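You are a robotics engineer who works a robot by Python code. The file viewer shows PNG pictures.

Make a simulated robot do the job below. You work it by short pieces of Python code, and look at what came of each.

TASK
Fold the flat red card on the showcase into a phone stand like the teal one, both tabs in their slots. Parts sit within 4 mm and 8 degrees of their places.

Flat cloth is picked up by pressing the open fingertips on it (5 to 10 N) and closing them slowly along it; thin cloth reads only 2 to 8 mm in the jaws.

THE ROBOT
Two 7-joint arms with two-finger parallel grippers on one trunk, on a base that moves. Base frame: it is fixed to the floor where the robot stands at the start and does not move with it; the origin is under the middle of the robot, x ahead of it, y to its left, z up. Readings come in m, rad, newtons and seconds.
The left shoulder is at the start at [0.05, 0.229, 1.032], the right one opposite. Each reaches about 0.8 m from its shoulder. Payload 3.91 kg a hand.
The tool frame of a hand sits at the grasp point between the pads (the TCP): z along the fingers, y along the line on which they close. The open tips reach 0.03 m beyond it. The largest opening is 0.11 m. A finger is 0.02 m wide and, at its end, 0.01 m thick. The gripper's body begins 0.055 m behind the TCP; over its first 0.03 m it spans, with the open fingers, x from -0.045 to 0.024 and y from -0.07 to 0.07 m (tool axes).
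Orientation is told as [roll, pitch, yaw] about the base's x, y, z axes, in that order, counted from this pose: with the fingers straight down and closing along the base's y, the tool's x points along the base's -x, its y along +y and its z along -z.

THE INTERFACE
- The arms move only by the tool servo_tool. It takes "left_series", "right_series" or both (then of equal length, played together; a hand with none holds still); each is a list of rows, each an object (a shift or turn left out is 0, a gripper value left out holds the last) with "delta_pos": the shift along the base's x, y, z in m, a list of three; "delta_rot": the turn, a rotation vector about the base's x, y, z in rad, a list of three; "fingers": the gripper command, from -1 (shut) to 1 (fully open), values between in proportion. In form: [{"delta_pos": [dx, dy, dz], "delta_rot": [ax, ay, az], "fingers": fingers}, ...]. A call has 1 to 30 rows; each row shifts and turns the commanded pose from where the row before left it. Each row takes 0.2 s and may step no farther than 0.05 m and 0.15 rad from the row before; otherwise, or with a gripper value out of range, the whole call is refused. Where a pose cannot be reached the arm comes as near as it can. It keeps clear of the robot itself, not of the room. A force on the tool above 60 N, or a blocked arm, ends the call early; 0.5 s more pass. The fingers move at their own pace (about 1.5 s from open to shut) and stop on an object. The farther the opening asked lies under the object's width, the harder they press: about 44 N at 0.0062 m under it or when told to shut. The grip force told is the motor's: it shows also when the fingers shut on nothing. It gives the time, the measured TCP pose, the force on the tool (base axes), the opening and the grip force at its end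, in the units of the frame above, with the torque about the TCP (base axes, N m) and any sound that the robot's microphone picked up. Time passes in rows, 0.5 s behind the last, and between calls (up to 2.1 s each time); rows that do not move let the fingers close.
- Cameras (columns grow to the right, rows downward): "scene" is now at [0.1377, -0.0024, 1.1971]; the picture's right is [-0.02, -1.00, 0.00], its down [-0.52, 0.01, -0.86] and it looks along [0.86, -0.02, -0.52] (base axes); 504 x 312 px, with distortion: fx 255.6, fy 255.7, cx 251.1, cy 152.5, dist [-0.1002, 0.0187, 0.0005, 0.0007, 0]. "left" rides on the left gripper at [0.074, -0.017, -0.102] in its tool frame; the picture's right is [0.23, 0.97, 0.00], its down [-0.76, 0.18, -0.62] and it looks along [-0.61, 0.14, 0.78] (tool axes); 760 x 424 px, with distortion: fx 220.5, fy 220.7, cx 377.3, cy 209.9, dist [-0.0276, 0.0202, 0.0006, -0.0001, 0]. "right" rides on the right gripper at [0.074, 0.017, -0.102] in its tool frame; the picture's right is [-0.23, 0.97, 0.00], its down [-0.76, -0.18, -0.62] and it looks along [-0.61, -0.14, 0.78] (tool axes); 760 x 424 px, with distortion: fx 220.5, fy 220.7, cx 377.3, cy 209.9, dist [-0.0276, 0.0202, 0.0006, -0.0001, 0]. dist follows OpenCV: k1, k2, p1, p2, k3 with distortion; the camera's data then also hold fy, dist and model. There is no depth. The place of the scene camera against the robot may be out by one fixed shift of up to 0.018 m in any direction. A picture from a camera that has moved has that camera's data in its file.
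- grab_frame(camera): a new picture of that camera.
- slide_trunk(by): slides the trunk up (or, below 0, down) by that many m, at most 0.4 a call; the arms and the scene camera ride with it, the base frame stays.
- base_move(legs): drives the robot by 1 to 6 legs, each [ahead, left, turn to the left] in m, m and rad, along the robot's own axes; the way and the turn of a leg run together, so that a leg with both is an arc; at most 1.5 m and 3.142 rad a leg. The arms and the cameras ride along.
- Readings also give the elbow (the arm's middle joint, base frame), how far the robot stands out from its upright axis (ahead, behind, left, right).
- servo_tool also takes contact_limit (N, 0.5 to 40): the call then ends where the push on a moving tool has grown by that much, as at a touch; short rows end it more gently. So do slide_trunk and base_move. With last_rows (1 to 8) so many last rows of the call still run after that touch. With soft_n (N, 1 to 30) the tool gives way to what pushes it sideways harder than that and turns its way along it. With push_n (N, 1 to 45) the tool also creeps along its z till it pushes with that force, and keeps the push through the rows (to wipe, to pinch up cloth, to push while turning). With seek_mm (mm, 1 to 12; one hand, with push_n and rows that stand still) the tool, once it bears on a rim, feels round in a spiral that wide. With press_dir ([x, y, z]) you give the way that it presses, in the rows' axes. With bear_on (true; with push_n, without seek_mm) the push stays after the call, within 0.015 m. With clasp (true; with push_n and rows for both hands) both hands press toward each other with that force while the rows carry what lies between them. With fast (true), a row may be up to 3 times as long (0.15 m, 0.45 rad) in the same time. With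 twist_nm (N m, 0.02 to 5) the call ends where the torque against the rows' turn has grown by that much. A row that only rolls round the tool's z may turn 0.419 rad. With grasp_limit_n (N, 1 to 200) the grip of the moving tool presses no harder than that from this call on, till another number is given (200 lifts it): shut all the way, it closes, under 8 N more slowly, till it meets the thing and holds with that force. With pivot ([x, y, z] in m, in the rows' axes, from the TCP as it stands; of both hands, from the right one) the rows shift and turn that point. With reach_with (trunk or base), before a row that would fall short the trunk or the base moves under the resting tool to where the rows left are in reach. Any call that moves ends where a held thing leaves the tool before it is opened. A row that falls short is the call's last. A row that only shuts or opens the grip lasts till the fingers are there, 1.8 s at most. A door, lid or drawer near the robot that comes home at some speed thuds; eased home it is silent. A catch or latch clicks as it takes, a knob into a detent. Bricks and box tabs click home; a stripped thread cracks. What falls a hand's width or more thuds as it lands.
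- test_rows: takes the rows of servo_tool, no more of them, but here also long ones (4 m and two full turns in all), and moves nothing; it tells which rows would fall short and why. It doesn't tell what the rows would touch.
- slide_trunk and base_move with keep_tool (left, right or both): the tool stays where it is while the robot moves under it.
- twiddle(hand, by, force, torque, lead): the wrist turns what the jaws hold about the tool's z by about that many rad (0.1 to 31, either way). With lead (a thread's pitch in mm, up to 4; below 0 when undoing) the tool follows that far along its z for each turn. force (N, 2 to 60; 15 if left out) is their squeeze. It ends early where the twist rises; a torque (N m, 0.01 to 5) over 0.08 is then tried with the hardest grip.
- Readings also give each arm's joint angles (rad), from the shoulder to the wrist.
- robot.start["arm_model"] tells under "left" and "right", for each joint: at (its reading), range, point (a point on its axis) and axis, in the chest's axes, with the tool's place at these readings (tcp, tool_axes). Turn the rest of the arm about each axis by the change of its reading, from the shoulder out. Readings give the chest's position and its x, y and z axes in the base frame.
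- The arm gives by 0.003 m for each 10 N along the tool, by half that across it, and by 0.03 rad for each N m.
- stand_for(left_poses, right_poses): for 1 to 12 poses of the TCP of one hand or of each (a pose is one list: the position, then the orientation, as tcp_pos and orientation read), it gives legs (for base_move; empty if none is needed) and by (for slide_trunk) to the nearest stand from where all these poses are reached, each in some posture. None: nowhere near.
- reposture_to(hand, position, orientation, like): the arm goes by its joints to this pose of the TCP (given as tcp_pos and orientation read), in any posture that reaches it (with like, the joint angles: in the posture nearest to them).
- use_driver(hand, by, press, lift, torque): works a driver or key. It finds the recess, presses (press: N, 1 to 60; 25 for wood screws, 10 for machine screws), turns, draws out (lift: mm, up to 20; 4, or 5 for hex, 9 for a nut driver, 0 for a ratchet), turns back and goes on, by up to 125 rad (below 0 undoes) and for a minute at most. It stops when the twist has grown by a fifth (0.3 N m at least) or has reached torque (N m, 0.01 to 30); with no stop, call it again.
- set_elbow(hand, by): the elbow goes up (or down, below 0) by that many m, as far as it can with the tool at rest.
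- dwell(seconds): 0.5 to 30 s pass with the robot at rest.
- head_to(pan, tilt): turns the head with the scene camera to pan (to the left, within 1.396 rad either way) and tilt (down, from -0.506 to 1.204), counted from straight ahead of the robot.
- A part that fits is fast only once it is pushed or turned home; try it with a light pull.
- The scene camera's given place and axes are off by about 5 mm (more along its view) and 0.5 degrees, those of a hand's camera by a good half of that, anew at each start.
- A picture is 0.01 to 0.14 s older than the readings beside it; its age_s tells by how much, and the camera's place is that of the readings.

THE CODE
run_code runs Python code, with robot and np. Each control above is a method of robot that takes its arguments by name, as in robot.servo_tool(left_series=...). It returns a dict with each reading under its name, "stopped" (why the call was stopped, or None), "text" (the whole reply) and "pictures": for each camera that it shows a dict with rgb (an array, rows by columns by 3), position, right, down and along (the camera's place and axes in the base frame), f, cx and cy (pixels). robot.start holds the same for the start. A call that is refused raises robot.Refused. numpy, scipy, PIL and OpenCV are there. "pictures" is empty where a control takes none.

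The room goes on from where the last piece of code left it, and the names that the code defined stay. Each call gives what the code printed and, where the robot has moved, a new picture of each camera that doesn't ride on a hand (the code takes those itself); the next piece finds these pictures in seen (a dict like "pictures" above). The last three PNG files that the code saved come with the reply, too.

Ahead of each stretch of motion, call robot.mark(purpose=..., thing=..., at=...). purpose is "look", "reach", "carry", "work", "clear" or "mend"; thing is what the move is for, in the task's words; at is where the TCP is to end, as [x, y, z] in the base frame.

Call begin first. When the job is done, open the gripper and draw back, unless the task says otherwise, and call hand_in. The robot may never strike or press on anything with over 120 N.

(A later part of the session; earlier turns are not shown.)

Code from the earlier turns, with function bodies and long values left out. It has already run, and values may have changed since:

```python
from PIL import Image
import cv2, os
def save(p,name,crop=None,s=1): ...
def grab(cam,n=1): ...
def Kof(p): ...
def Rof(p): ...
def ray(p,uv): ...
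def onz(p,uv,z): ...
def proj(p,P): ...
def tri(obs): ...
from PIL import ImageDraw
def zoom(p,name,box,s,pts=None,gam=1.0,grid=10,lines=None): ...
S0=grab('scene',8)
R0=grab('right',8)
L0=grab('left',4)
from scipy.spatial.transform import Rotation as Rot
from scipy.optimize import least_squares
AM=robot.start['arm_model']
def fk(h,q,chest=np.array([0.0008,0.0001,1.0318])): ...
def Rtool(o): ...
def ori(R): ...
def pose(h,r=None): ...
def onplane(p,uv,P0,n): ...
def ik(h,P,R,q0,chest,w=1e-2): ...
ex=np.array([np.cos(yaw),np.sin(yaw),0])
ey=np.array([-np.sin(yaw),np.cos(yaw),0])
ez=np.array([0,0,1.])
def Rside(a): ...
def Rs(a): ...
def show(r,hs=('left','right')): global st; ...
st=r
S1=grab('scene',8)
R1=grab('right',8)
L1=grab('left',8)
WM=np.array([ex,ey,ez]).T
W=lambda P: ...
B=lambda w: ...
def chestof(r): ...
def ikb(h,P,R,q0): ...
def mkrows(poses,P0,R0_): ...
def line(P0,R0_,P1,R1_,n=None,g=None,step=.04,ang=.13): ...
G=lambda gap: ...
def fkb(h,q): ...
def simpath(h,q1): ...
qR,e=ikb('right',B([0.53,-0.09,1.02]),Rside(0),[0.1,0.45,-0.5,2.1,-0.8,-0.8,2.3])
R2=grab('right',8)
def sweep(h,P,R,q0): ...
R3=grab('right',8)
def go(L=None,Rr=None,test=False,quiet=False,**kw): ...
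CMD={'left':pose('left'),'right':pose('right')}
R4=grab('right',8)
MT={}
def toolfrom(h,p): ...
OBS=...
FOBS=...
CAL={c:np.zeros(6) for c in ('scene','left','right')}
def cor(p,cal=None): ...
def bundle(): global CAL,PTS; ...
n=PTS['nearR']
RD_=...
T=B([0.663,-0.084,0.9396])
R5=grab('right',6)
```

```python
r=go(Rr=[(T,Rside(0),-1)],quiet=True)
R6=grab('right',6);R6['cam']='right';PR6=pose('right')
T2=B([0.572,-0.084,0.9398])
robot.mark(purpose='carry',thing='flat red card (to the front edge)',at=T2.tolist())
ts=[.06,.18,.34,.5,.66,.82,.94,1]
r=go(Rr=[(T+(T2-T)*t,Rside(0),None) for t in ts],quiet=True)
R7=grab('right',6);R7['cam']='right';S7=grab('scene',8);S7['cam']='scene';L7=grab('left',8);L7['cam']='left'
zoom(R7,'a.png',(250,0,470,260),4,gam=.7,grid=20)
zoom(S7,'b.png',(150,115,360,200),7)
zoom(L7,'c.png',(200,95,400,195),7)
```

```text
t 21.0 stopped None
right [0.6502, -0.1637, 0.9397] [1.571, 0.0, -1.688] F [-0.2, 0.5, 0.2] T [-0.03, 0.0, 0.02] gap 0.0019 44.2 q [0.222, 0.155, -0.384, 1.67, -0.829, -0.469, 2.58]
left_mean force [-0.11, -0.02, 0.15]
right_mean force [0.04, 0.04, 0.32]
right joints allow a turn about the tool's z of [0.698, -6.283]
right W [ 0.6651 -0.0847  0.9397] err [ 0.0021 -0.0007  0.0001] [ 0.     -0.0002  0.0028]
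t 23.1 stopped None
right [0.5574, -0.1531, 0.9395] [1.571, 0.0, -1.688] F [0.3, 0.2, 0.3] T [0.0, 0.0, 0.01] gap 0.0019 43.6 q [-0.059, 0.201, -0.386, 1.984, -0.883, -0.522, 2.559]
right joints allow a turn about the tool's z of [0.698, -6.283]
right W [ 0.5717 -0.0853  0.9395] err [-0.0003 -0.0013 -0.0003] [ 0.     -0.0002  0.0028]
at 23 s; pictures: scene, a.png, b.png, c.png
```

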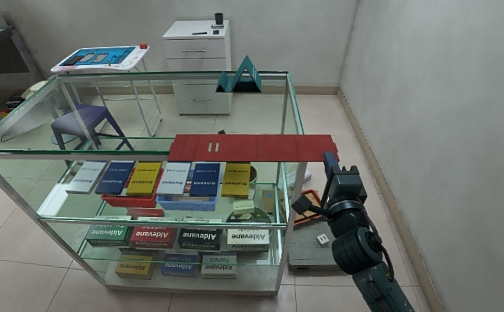

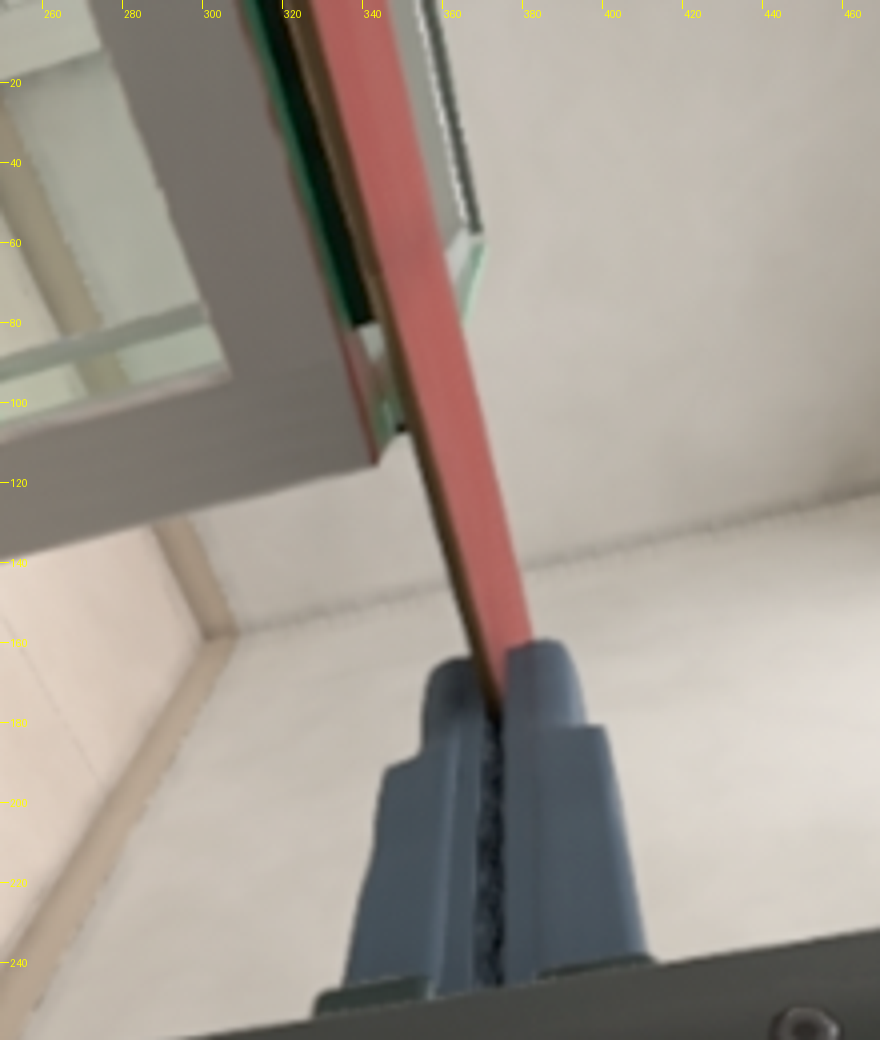

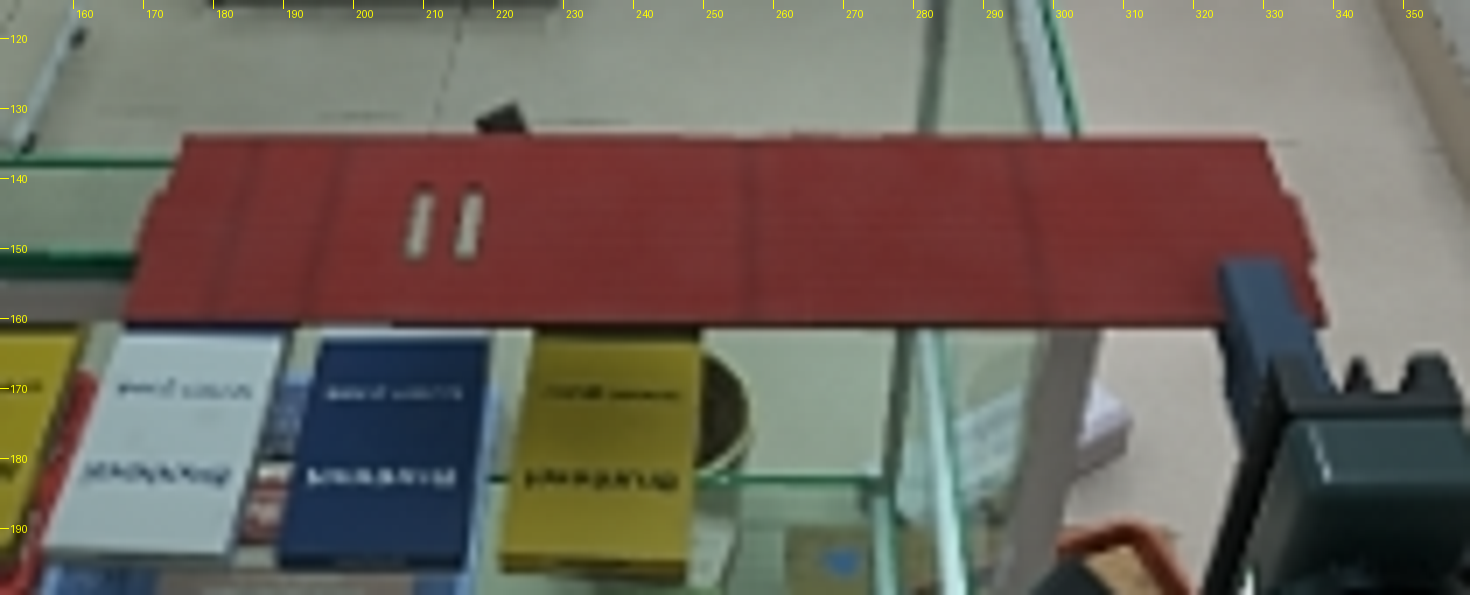

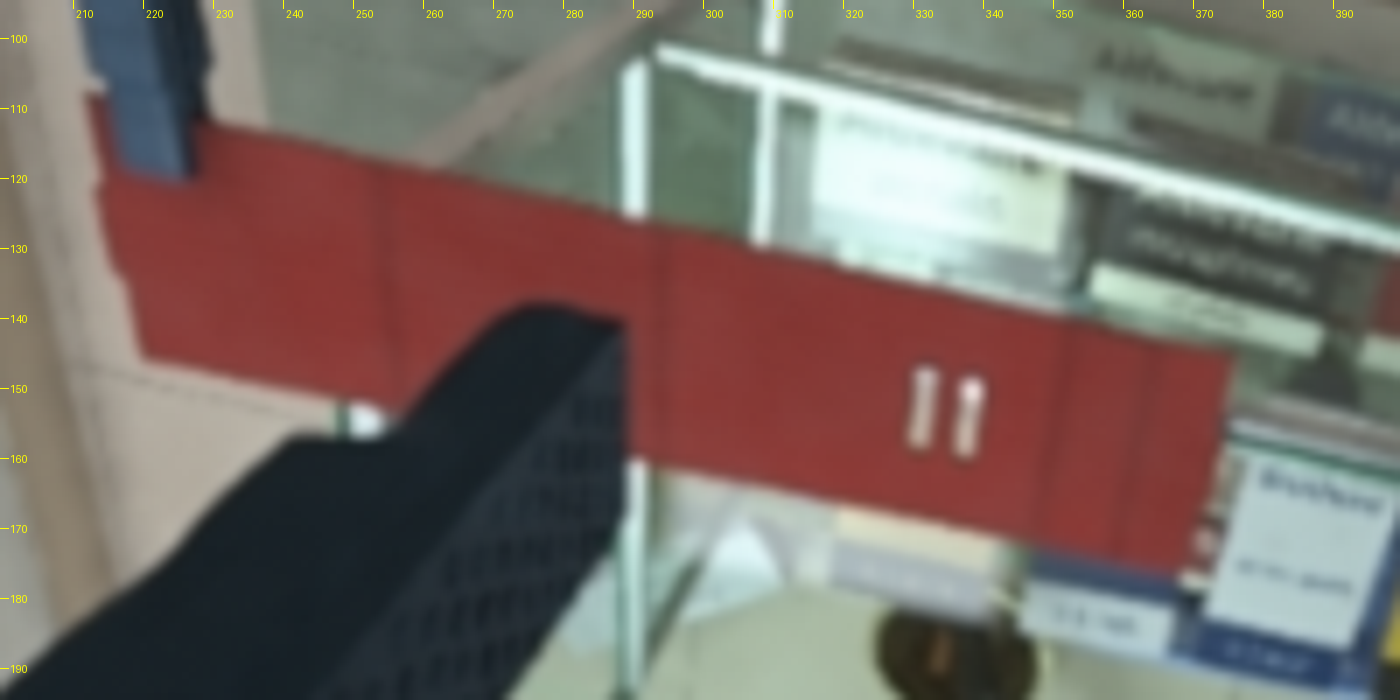

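```python
def ortho(p,O,U,V,nu,nv):
    uu,vv=np.meshgrid(np.arange(nu),np.arange(nv))
    X=np.array(O)+uu[...,None]*np.array(U)+vv[...,None]*np.array(V)
    c=(X.reshape(-1,3)-p['position'])@Rof(p);x=c[:,0]/c[:,2];y=c[:,1]/c[:,2];r2=x*x+y*y;k1,k2,p1,p2,k3=p['dist']
    f=1+k1*r2+k2*r2**2;xd=x*f+2*p1*x*y+p2*(r2+2*x*x);yd=y*f+p1*(r2+2*y*y)+2*p2*x*y
    mx=(xd*p['f']+p['cx']).reshape(nv,nu).astype(np.float32);my=(yd*p['fy']+p['cy']).reshape(nv,nu).astype(np.float32)
    return cv2.remap(p['flt'].astype(np.float32),mx,my,cv2.INTER_CUBIC)
def rect(p,name,kind,c,s_rng,v_rng,res=1e-4,gam=.7,tick=.005,lines=None,raw=False):
    # kind 'top': plane z=c, vertical axis d ; 'front': plane d=c, vertical axis z ; s grows to the left
    q=p if raw else cor(p)
    nu=int((s_rng[1]-s_rng[0])/res);nv=int((v_rng[1]-v_rng[0])/res)
    O=B([v_rng[1],s_rng[1],c]) if kind=='top' else B([c,s_rng[1],v_rng[1]])
    a=ortho(q,O,-ey*res,(-ex if kind=='top' else -ez)*res,nu,nv)
    if name:
        im=Image.fromarray((255*(np.clip(a,0,255)/255)**gam).astype(np.uint8));d=ImageDraw.Draw(im)
        f=lambda s,v:((s_rng[1]-s)/res,(v_rng[1]-v)/res)
        ss=np.arange(np.ceil(s_rng[0]/tick),s_rng[1]/tick)*tick;vs=np.arange(np.ceil(v_rng[0]/tick),v_rng[1]/tick)*tick
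        for s in ss: d.text((f(s,0)[0]-8,2),'%d'%round(s*1000),fill='yellow')
        for v in vs: d.text((2,f(0,v)[1]-5),'%d'%round(v*1000),fill='yellow')
        for s in ss:
            for v in vs:
                x,y=f(s,v);d.rectangle([x-1,y-1,x,y],fill='yellow')
        for ln in lines or []: d.line([f(*x) for x in ln],fill='cyan')
        im.save(name)
    return a
from scipy.signal import find_peaks
def prof(p,z,d_rng,s_rng=(-.12,.27),sign=-1,ch=0,prom=3):
    a=rect(p,None,'top',z,s_rng,d_rng,res=2e-4)[...,ch].mean(0)
    pk,pr=find_peaks(sign*a,prominence=prom,width=2);return [(round(1000*(s_rng[1]-(l+r)/2*2e-4),1),round(w*.2,1)) for l,r,w in zip(pr['left_ips'],pr['right_ips'],pr['widths'])]
np.set_printoptions(legacy='1.25')
for p in (S7,L7):
    print(prof(p,.9408,(.645,.665)));print(prof(p,.9408,(.587,.605)));print(prof(p,.9408,(.615,.638),sign=1,ch=1,prom=20))
rect(S7,'a.png','top',.9408,(-.12,.28),(.57,.68),res=2.6e-4,tick=.01);rect(L7,'b.png','top',.9408,(-.12,.28),(.57,.68),res=2.6e-4,tick=.01);
```

```text
[(256.1, 3.9), (231.7, 6.2), (201.8, 7.1), (172.0, 5.7), (155.8, 6.1), (64.9, 7.7), (-24.6, 7.3), (-108.9, 2.8)]
[(264.4, 5.2), (230.8, 7.7), (202.1, 7.1), (64.7, 7.8), (-24.1, 7.6), (-91.3, 24.6), (-94.4, 9.7), (-108.8, 1.7)]
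[(170.8, 5.2), (154.8, 5.6)]
[(260.0, 5.7), (234.1, 6.6), (204.0, 8.3), (173.0, 10.0), (66.1, 4.9), (21.8, 65.1), (-107.0, 4.2)]
[(232.6, 10.2), (204.3, 7.4), (103.8, 20.1), (65.9, 9.1), (-23.3, 7.9), (-91.5, 27.7), (-96.0, 10.1)]
[(173.1, 7.5), (157.1, 7.2)]
at 23 s; pictures: a.png, b.png
```

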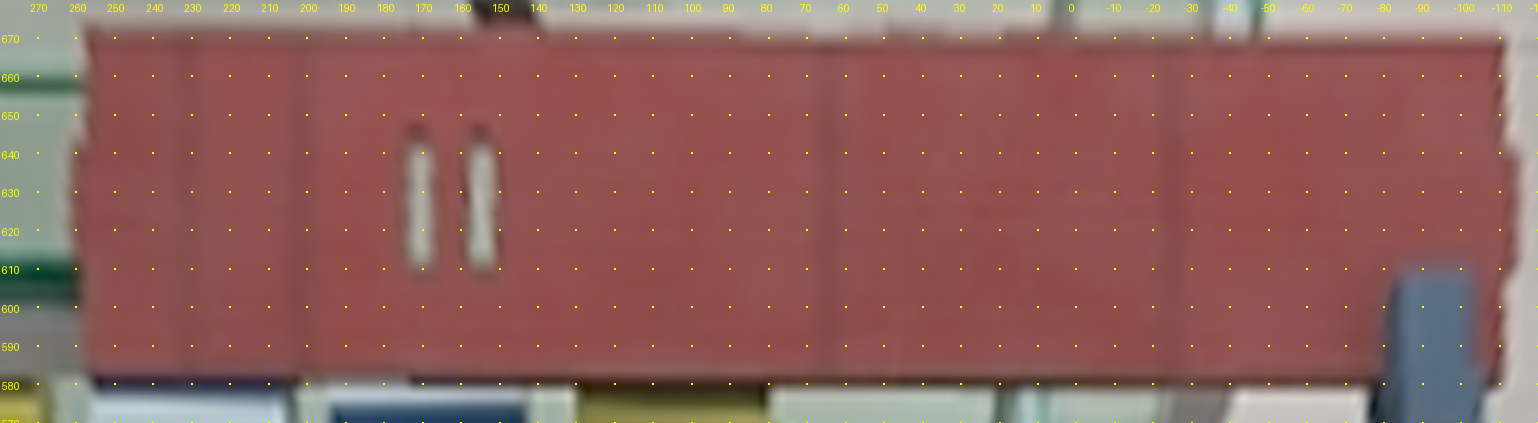

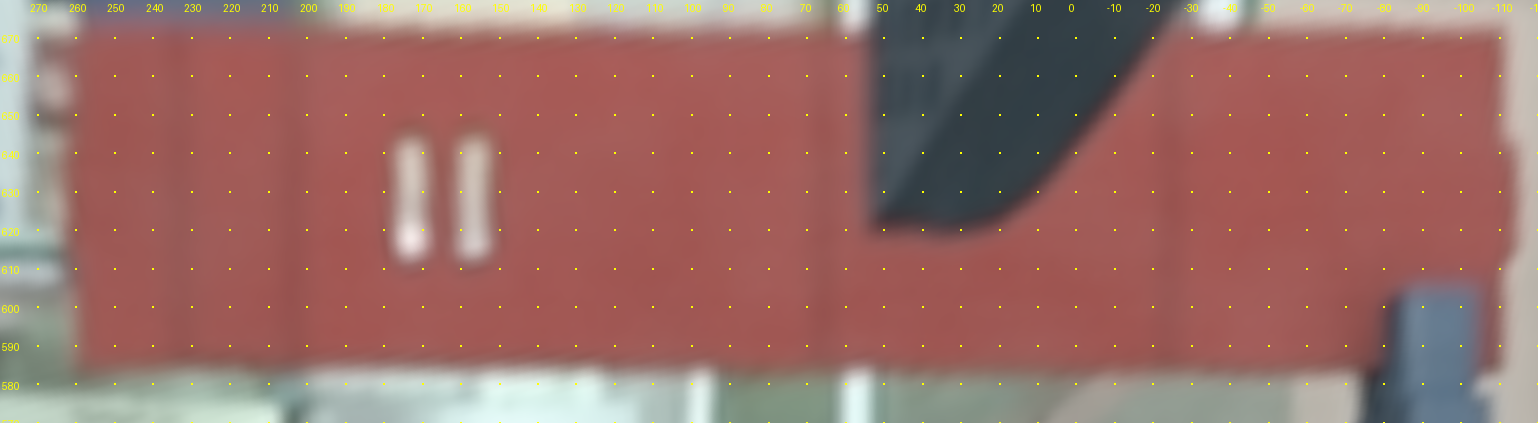

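```python
def dev(h,q0,q1):
    ps=np.array([fkb(h,q0+(q1-q0)*t)[0] for t in np.linspace(0,1,21)]);u=ps[-1]-ps[0];L=np.linalg.norm(u);u/=L
    r=ps-ps[0];t=np.clip(r@u,0,L);return np.linalg.norm(r-np.outer(t,u),axis=1).max().round(3),W(ps)[:,0].max().round(3),ps[:,2].min().round(3)
def ikel(h,P,R,q0,ze):
    c,A=chestof(st);lo,hi=np.array(AM[h]['range']).T
    Pc=(np.array(P)-c)@A;Rc=A.T@R
    def f(q):
        p,r,pts=fk(h,q,np.zeros(3));return np.r_[p-Pc,0.3*Rot.from_matrix(r@Rc.T).as_rotvec(),0.05*(pts[3][2]+c[2]-ze)]
    s=least_squares(f,q0,bounds=(lo,hi));return s.x,np.abs(s.fun).max().round(4)
qr0=np.array(robot.start['right_joint angles']);ql0=np.array(st['left_joint angles'])
A_=[0.1,0.45,-0.5,2.1,-0.8,-0.8,2.3]
for ze in (.89,.95,1.0,1.05,1.1,1.15):
    q,e=ikel('right',B([.53,-.09,1.0]),Rside(0),[.5,.6,-1,2.2,2.4,1,0],ze);print('R B',ze,q.round(2),e,dev('right',qr0,q),np.linalg.norm(q-qR).round(2))
for P in ([.53,.26,1.0],[.55,.26,1.15]):
  for ze in (.89,.92,.95,1.0):
    q,e=ikel('left',B(P),Rside(np.pi),A_,ze);print('L A',ze,q.round(2),e,dev('left',ql0,q))
    q,e=ikel('left',B(P),Rside(0),[.1,.45,-.5,2.1,2.4,.8,2.3],ze);print('L B',ze,q.round(2),e,dev('left',ql0,q))
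```

```text
R B 0.89 [-0.05  0.38 -0.49  2.26  2.39  0.79 -0.64] 0.0 (0.19, 0.577, 1.0) 4.64
R B 0.95 [ 0.27  0.71 -0.88  2.26  2.35  1.11 -0.25] 0.0 (0.145, 0.567, 1.0) 4.53
R B 1.0 [ 0.57  0.84 -1.22  2.26  2.39  1.29 -0.05] 0.0 (0.125, 0.563, 1.0) 4.61
R B 1.05 [ 0.91  0.88 -1.59  2.26  2.46  1.44  0.13] 0.0 (0.114, 0.561, 1.0) 4.76
R B 1.1 [ 1.22  0.83 -1.94  2.26  2.54  1.57  0.3 ] 0.0 (0.111, 0.56, 1.0) 4.96
R B 1.15 [ 1.49  0.73 -2.24  2.26  2.65  1.68  0.49] 0.0 (0.114, 0.561, 1.0) 5.17
L A 0.89 [-0.11  0.37 -0.38  2.27 -0.66 -0.71  2.43] 0.0 (0.264, 0.555, 1.0)
L B 0.89 [-0.11  0.37 -0.38  2.27  2.48  0.71  2.43] 0.0 (0.172, 0.571, 1.0)
L A 0.92 [ 0.02  0.6  -0.56  2.27 -0.75 -0.88  2.71] 0.0 (0.241, 0.56, 1.0)
L B 0.92 [ 0.02  0.6  -0.57  2.27  2.39  0.88  2.71] 0.0 (0.154, 0.563, 1.0)
L A 0.95 [ 0.17  0.74 -0.75  2.27 -0.77 -1.01  2.88] 0.0 (0.225, 0.564, 1.0)
L B 0.95 [ 0.17  0.74 -0.75  2.27  2.38  1.01  2.88] 0.0 (0.142, 0.558, 1.0)
L A 1.0 [ 0.32  0.84 -0.92  2.27 -0.76 -1.11  3.  ] 0.0011 (0.213, 0.57, 1.0)
L B 1.0 [ 0.31  0.84 -0.92  2.27  2.38  1.11  3.  ] 0.0011 (0.135, 0.555, 1.0)
L A 0.89 [ 0.28  0.05 -0.21  2.43 -0.2  -1.15  1.76] 0.0 (0.298, 0.558, 1.15)
L B 0.89 [ 0.39  0.4  -0.42  2.42  2.86  1.23  2.18] 0.0051 (0.178, 0.562, 1.148)
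L A 0.92 [ 0.38  0.39 -0.37  2.43 -0.22 -1.22  2.14] 0.0 (0.262, 0.56, 1.15)
L B 0.92 [ 0.4   0.43 -0.43  2.42  2.86  1.23  2.22] 0.005 (0.176, 0.561, 1.147)
L A 0.95 [ 0.47  0.55 -0.49  2.43 -0.22 -1.27  2.33] 0.0 (0.244, 0.563, 1.15)
L B 0.95 [ 0.42  0.46 -0.46  2.42  2.86  1.24  2.26] 0.0048 (0.174, 0.561, 1.147)
L A 1.0 [ 0.63  0.74 -0.68  2.43 -0.21 -1.32  2.57] 0.0 (0.223, 0.566, 1.15)
L B 1.0 [ 0.45  0.52 -0.5   2.42  2.86  1.26  2.33] 0.0046 (0.17, 0.561, 1.147)
at 23 s; pictures: none, as the robot has not moved
```

```python
tgt=B([0.525,0.256,0.985])
q,e=ikel('left',tgt,Rside(0),[.1,.45,-.5,2.1,2.4,.8,2.3],.905);print(q,e,dev('left',ql0,q))
robot.mark(purpose='reach',thing='small end flap of the red card',at=B([0.567,0.253,0.9396]).tolist())
r=robot.reposture_to(hand='left',position=tgt.tolist(),orientation=ori(Rside(0)).tolist(),like=q.tolist());show(r)
CMD['left']=(tgt,Rside(0));print(W(pose('left')[0]))
_grab=grab
def grab(cam,n=6):
    p=_grab(cam,n);p['cam']=cam
    if cam!='scene': p['tool']=pose(cam)
    return p
L8=grab('left',8);save(L8,'a.png',s=2)
rect(L8,'b.png','top',.9408,(.14,.27),(.57,.68),res=1.2e-4,tick=.01);
```

```text
[-0.0676  0.501  -0.5014  2.249   2.3426  0.7844  2.6659] 0.0 (0.161, 0.563, 0.985)
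t 28.1 stopped None
left [0.5525, 0.1919, 0.9848] [1.575, -0.003, -1.692] F [-0.5, 0.0, 0.3] T [-0.01, 0.0, -0.01] gap 0.1099 0.1 q [1.267, 0.881, -2.051, 2.248, -0.654, -1.548, 0.396]
right [0.5576, -0.153, 0.9393] [1.571, 0.0, -1.688] F [0.1, -0.3, -1.0] T [-0.01, 0.01, -0.02] gap 0.0019 44.1 q [-0.059, 0.201, -0.386, 1.984, -0.883, -0.522, 2.559]
[0.5256 0.2567 0.9848]
at 28 s; pictures: scene, a.png, b.png
```

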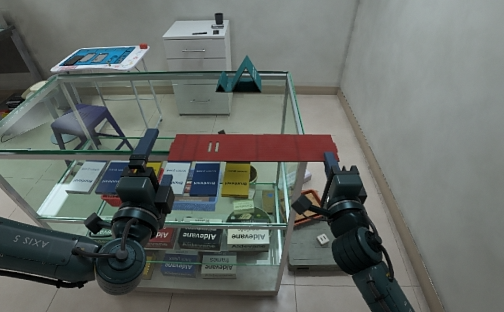

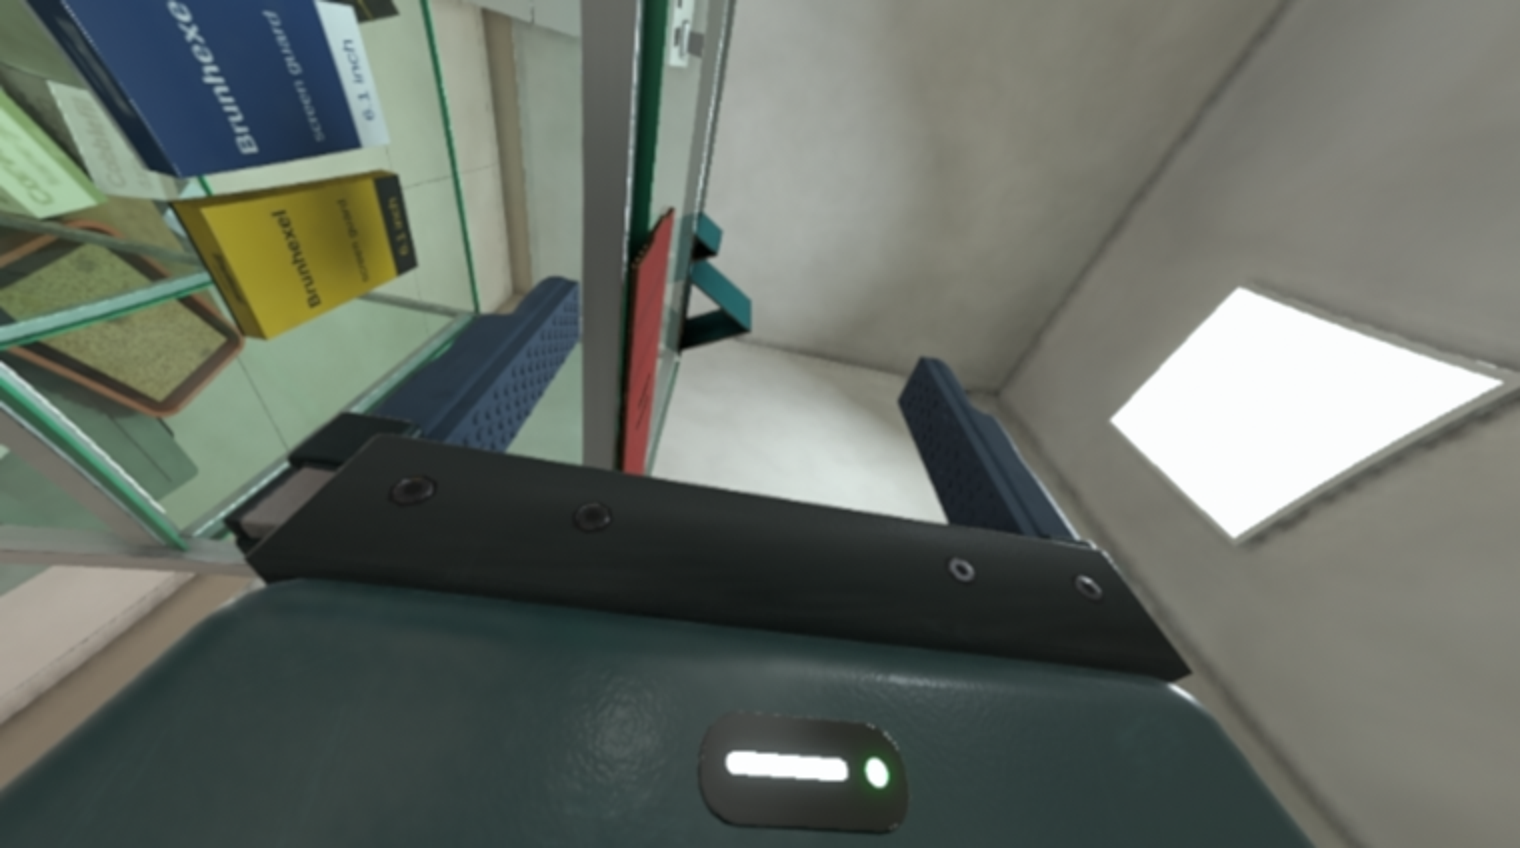

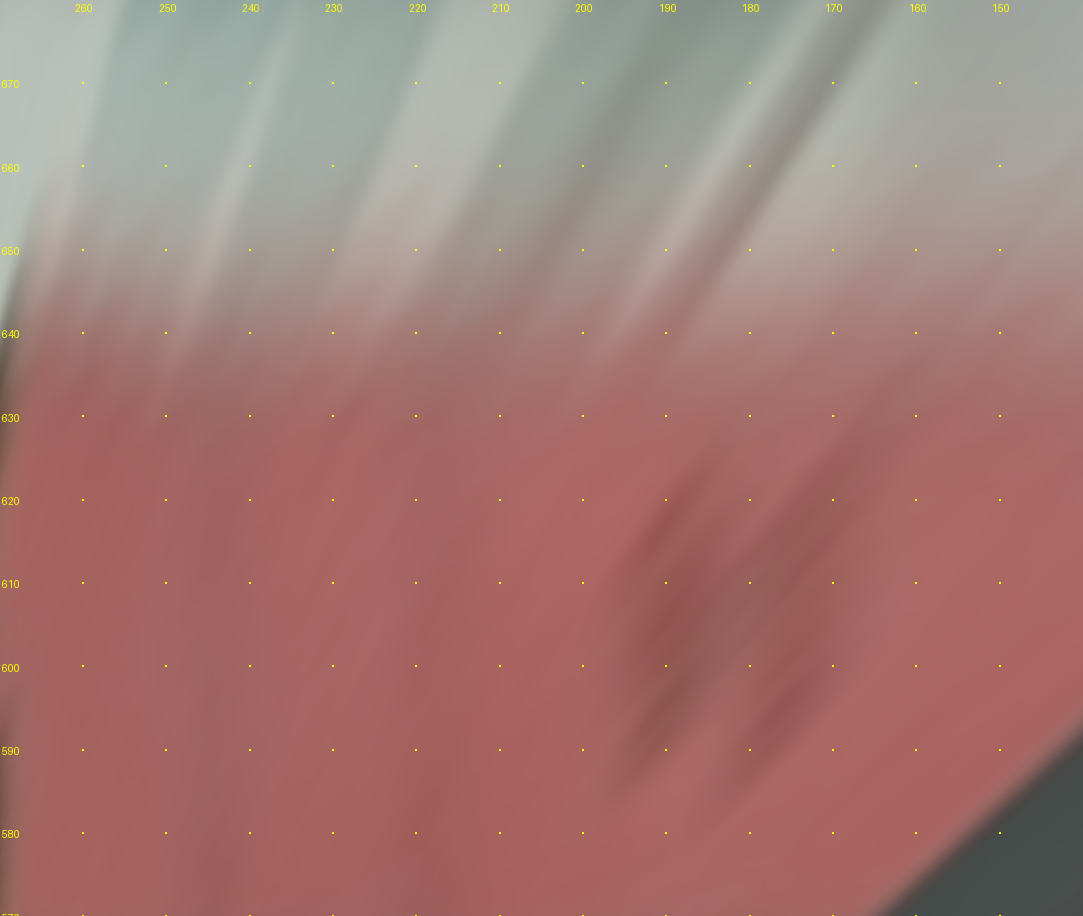

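```python
P0=CMD['left'][0];P1=B([0.542,0.253,0.9396])
way=[(P0+(P1-P0)*t,Rside(-np.pi*t),G(0.018)) for t in np.arange(1,23)/22]
go(L=way,test=True)
way2=[(P1,Rside(-np.pi/2)),(P1,Rside(-np.pi)),(B([.567,.253,.94]),Rside(-np.pi)),(B([.567,.23,.96]),Rside(-np.pi/3)),(B([.567,.18,.95]),Rside(np.pi/3))]
go(L=way2,test=True)
zoom(L8,'a.png',(280,90,390,250),7,gam=.7)
```

```text
every row is in reach
every row is in reach
at 28 s; pictures: scene, a.png
```

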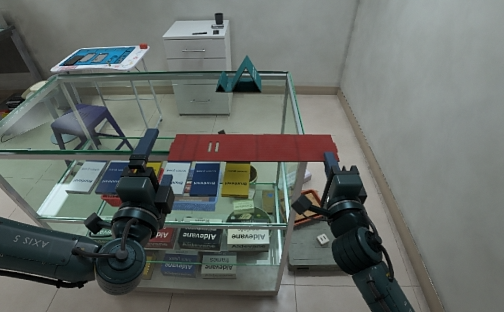

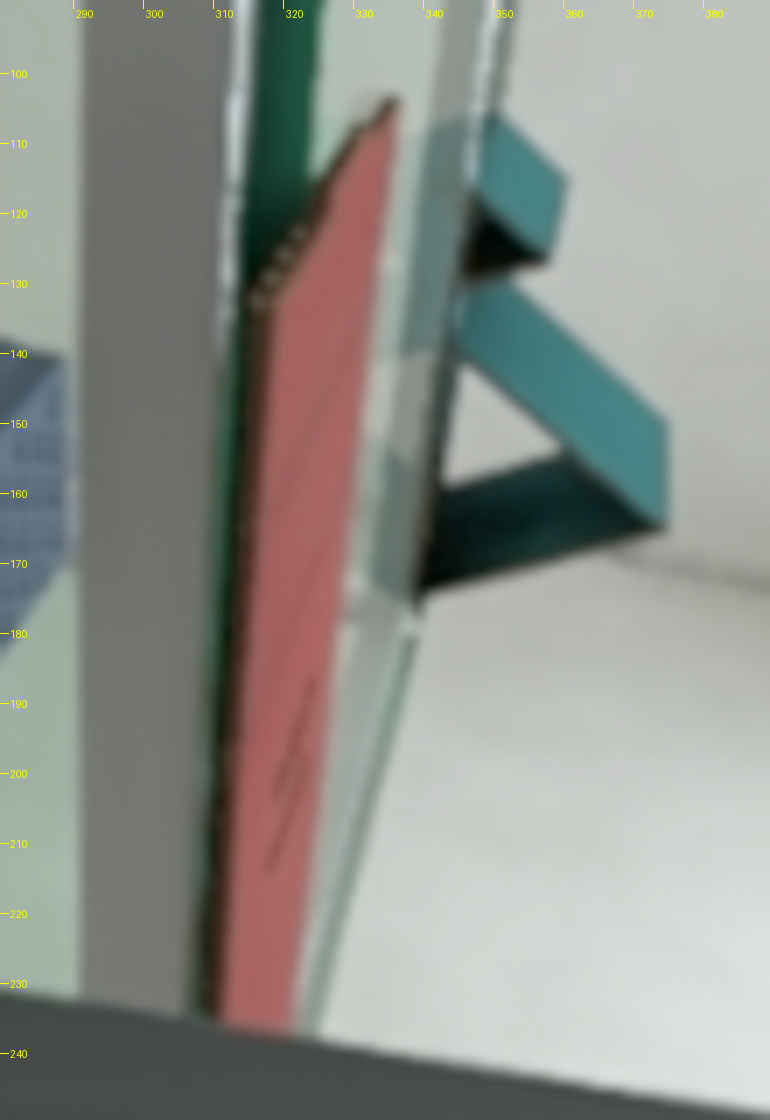

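```python
P1=B([0.539,0.253,0.9396])
way=[(P0+(P1-P0)*t,Rside(-np.pi*t),G(0.018)) for t in np.arange(1,23)/22]
r=go(L=way,quiet=True)
L9=grab('left',8);save(L9,'a.png',s=2)
zoom(L9,'b.png',(330,90,450,220),8,gam=.7)
zoom(L8,'c.png',(260,125,480,215),6,gam=.6)
```

```text
t 33.0 stopped None
left [0.5663, 0.1875, 0.9403] [-1.567, -0.002, 1.45] F [-0.2, -0.3, -0.4] T [0.02, -0.03, 0.0] gap 0.0173 0.0 q [0.066, 0.637, -0.721, 2.091, -0.963, -0.866, 3.002]
left joints allow a turn about the tool's z of [6.283, -1.047]
left W [0.5398 0.2539 0.9403] err [0.0008 0.0009 0.0007] [ 0.002   0.0038 -0.0008]
at 33 s; pictures: scene, a.png, b.png, c.png
```

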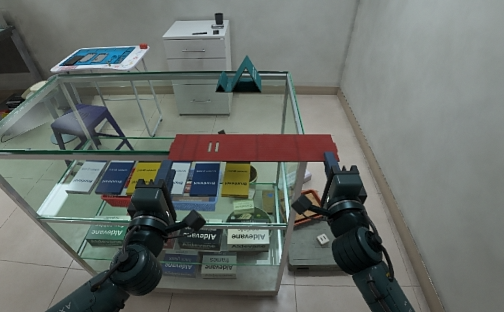

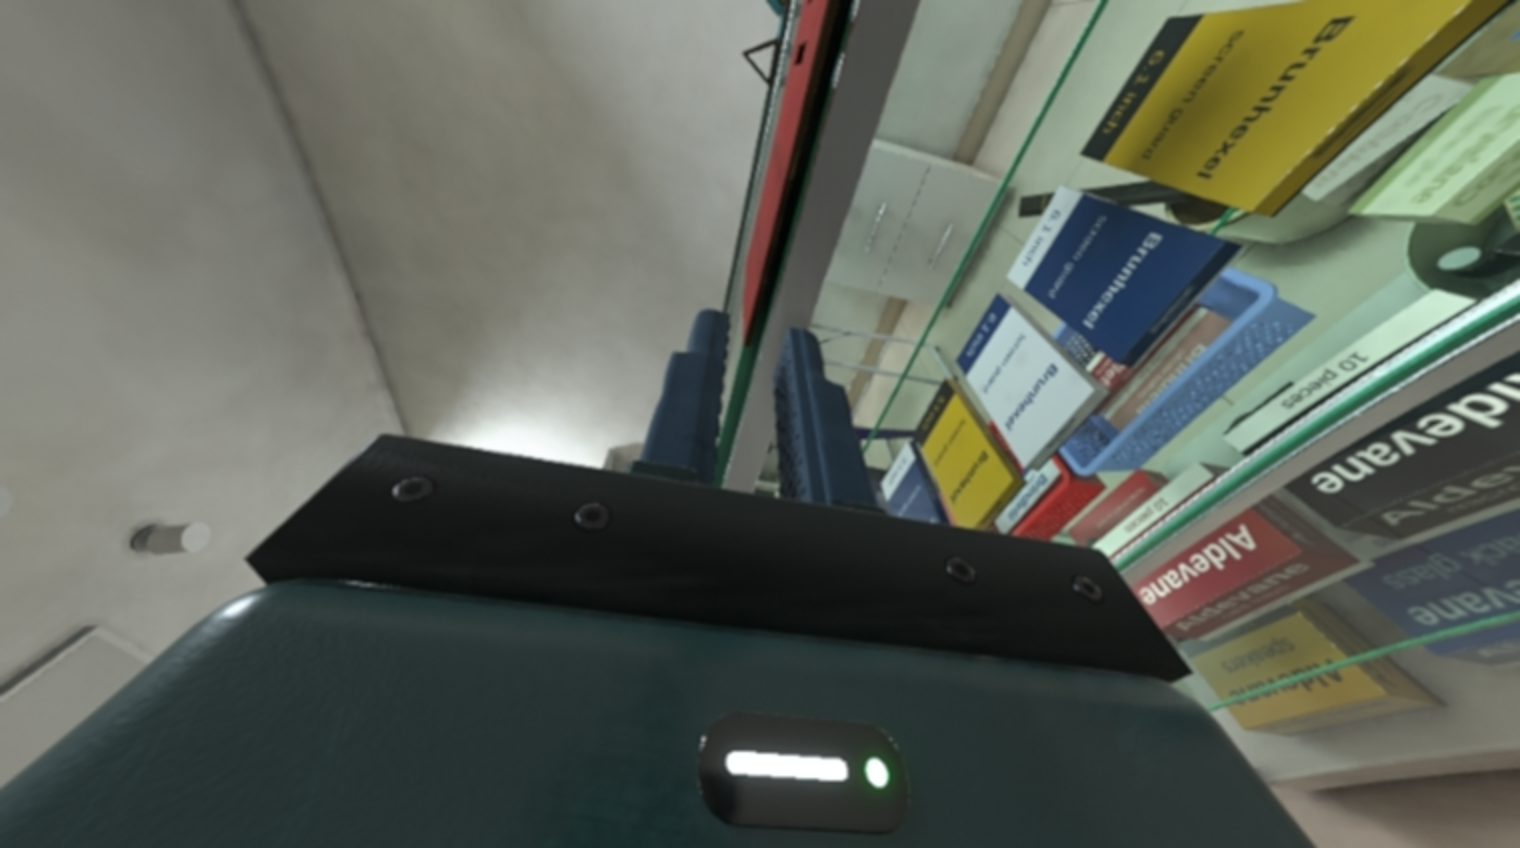

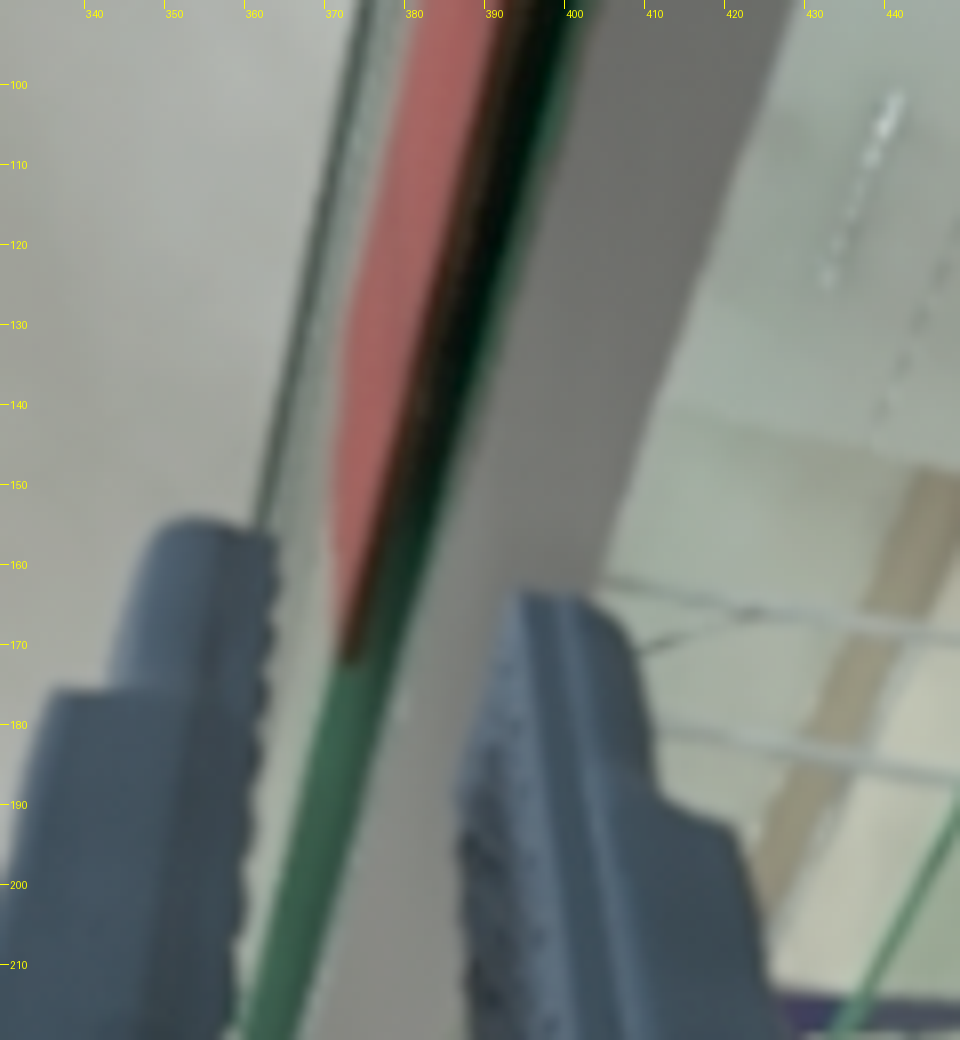

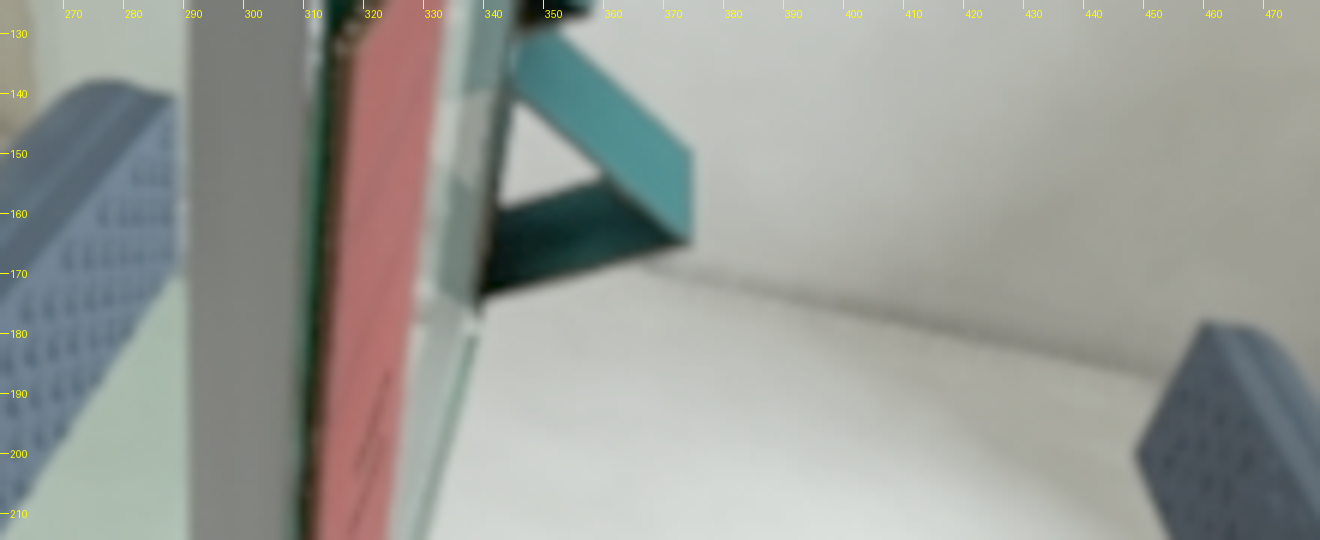

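```python
for p in (L8,L9): print(W(toolfrom('left',p)[0]),W(p['tool'][0]),Rot.from_matrix(toolfrom('left',p)[1]@p['tool'][1].T).as_rotvec())
OBS['nearL2']=[(S7,(167,160.3)),(L7,(375.7,146)),(L8,(318.5,133.3)),(L9,(371.6,172.6))]
OBS['farL2']=[(S7,(175.8,133.7)),(L7,(368.3,177.8)),(L8,(336.8,103)),(L9,(372.6,129))]
OBS['nearR2']=[(S7,(339.2,160.6)),(L7,(211.2,107.3))]
OBS['farR2']=[(S7,(330.4,134.5)),(L7,(219.8,146))]
FOBS+=[(L8,(289,140.5),(.01,-.055)),(L8,(289.8,170),(-.01,-.055)),(L8,(459.7,178),(.01,.055)),(L8,(448.5,200),(-.01,.055)),(L9,(364.2,156.2),(.01,-.00865)),(L9,(393.8,163),(.01,.00865)),(L9,(386.5,188),(-.01,.00865))]
bundle()
zoom(L9,'a.png',(360,0,420,60),14,gam=.7)
rect(L9,'b.png','front',.583,(.16,.28),(.92,.97));
```

```text
[0.5229 0.255  0.9835] [0.5256 0.2567 0.9848] [ 0.0009 -0.0017 -0.0006]
[0.5392 0.2538 0.9389] [0.5398 0.2539 0.9403] [ 0.0011  0.0016 -0.0013]
{'scene': array([-0.004 ,  0.0028,  0.0054,  0.0043, -0.002 ,  0.0037]), 'left': array([ 0.0017,  0.0036,  0.0036,  0.0034, -0.001 ,  0.    ]), 'right': array([ 0.0008,  0.002 ,  0.0015,  0.0036,  0.0025, -0.0049])} tip 0.02724356466848431 rms 0.9951472500145906
nearR [ 0.6744 -0.1064  0.9406] 0.9
farR [ 0.7631 -0.1069  0.9406] 1.0
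c4n [ 0.6758 -0.0201  0.9397] 0.3
c4f [ 0.7651 -0.0203  0.9387] 0.3
c3n [0.6766 0.069  0.9395] 0.5
c3f [0.7623 0.0698 0.9412] 0.7
nearL [0.6732 0.261  0.9439] 0.6
farL [0.7616 0.2622 0.9431] 0.2
corner [ 0.607  -0.047   0.9297] 1.2
glassbot [ 0.6128 -0.0299  0.9304] 0.8
glasstop [ 0.6138 -0.0302  0.9376] 0.7
sidestrip [ 0.6237 -0.0472  0.9303] 0.8
nearL2 [0.5811 0.261  0.94  ] 1.6
farL2 [0.6741 0.2606 0.9403] 0.5
nearR2 [ 0.5824 -0.1103  0.9384] 0.1
farR2 [ 0.6744 -0.1121  0.9358] 0.1
at 33 s; pictures: a.png, b.png
```

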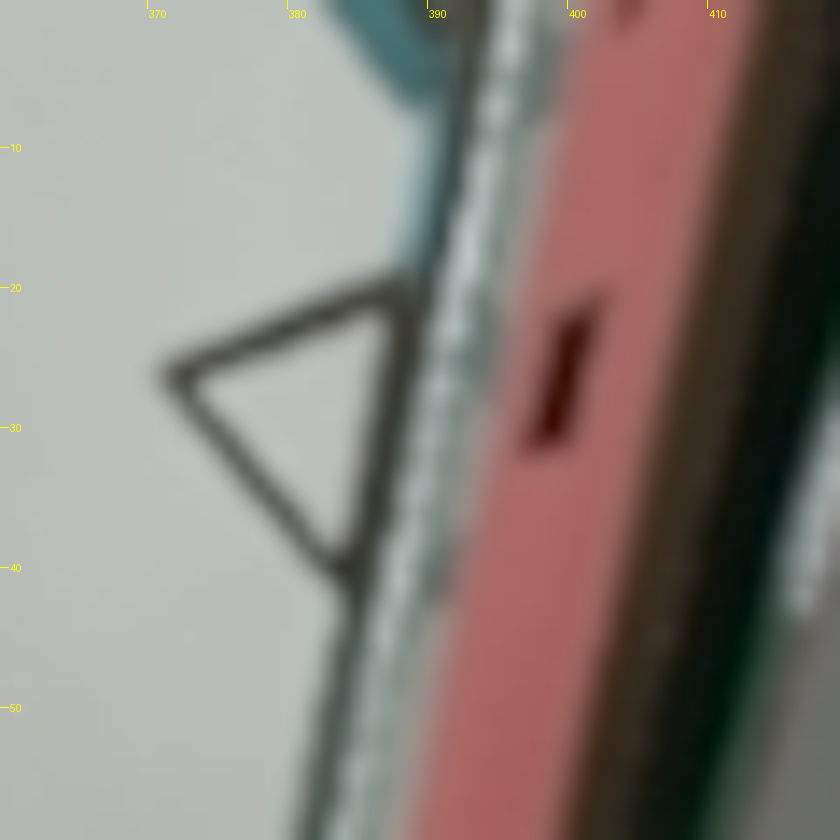

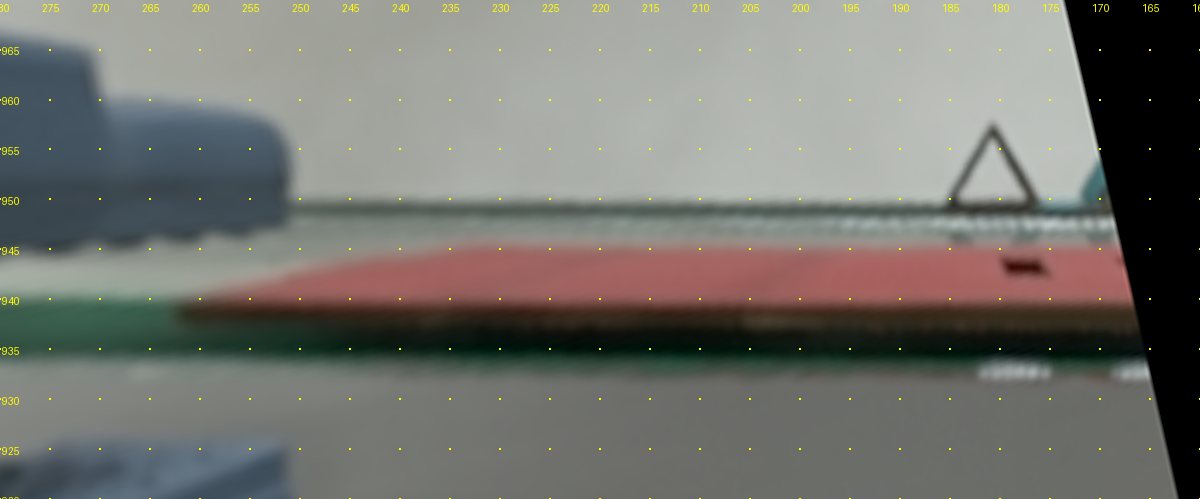

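```python
TL=B([0.567,0.255,0.9396])
r=go(L=line(*CMD['left'],TL,Rside(np.pi),n=3),quiet=True,contact_limit=5)
L10=grab('left',8);S10=grab('scene',8)
print(W(toolfrom('left',L10)[0]))
zoom(L10,'a.png',(330,90,450,220),8,gam=.7)
rect(L10,'b.png','front',.582,(.16,.28),(.92,.97));
rect(S10,'c.png','top',.9408,(.14,.29),(.55,.68),res=1.6e-4,tick=.01);
```

```text
t 34.6 stopped None
left [0.5933, 0.1859, 0.9375] [-1.567, -0.001, 1.451] F [-0.3, 0.3, -0.7] T [0.02, -0.03, 0.01] gap 0.0173 0.1 q [0.084, 0.553, -0.634, 2.011, -0.923, -0.766, 2.932]
left joints allow a turn about the tool's z of [6.283, -1.047]
left W [0.5668 0.2556 0.9375] err [-0.0002  0.0006 -0.0021] [0.001  0.0038 0.0002]
[0.5656 0.2561 0.9371]
at 35 s; pictures: scene, a.png, b.png, c.png
```

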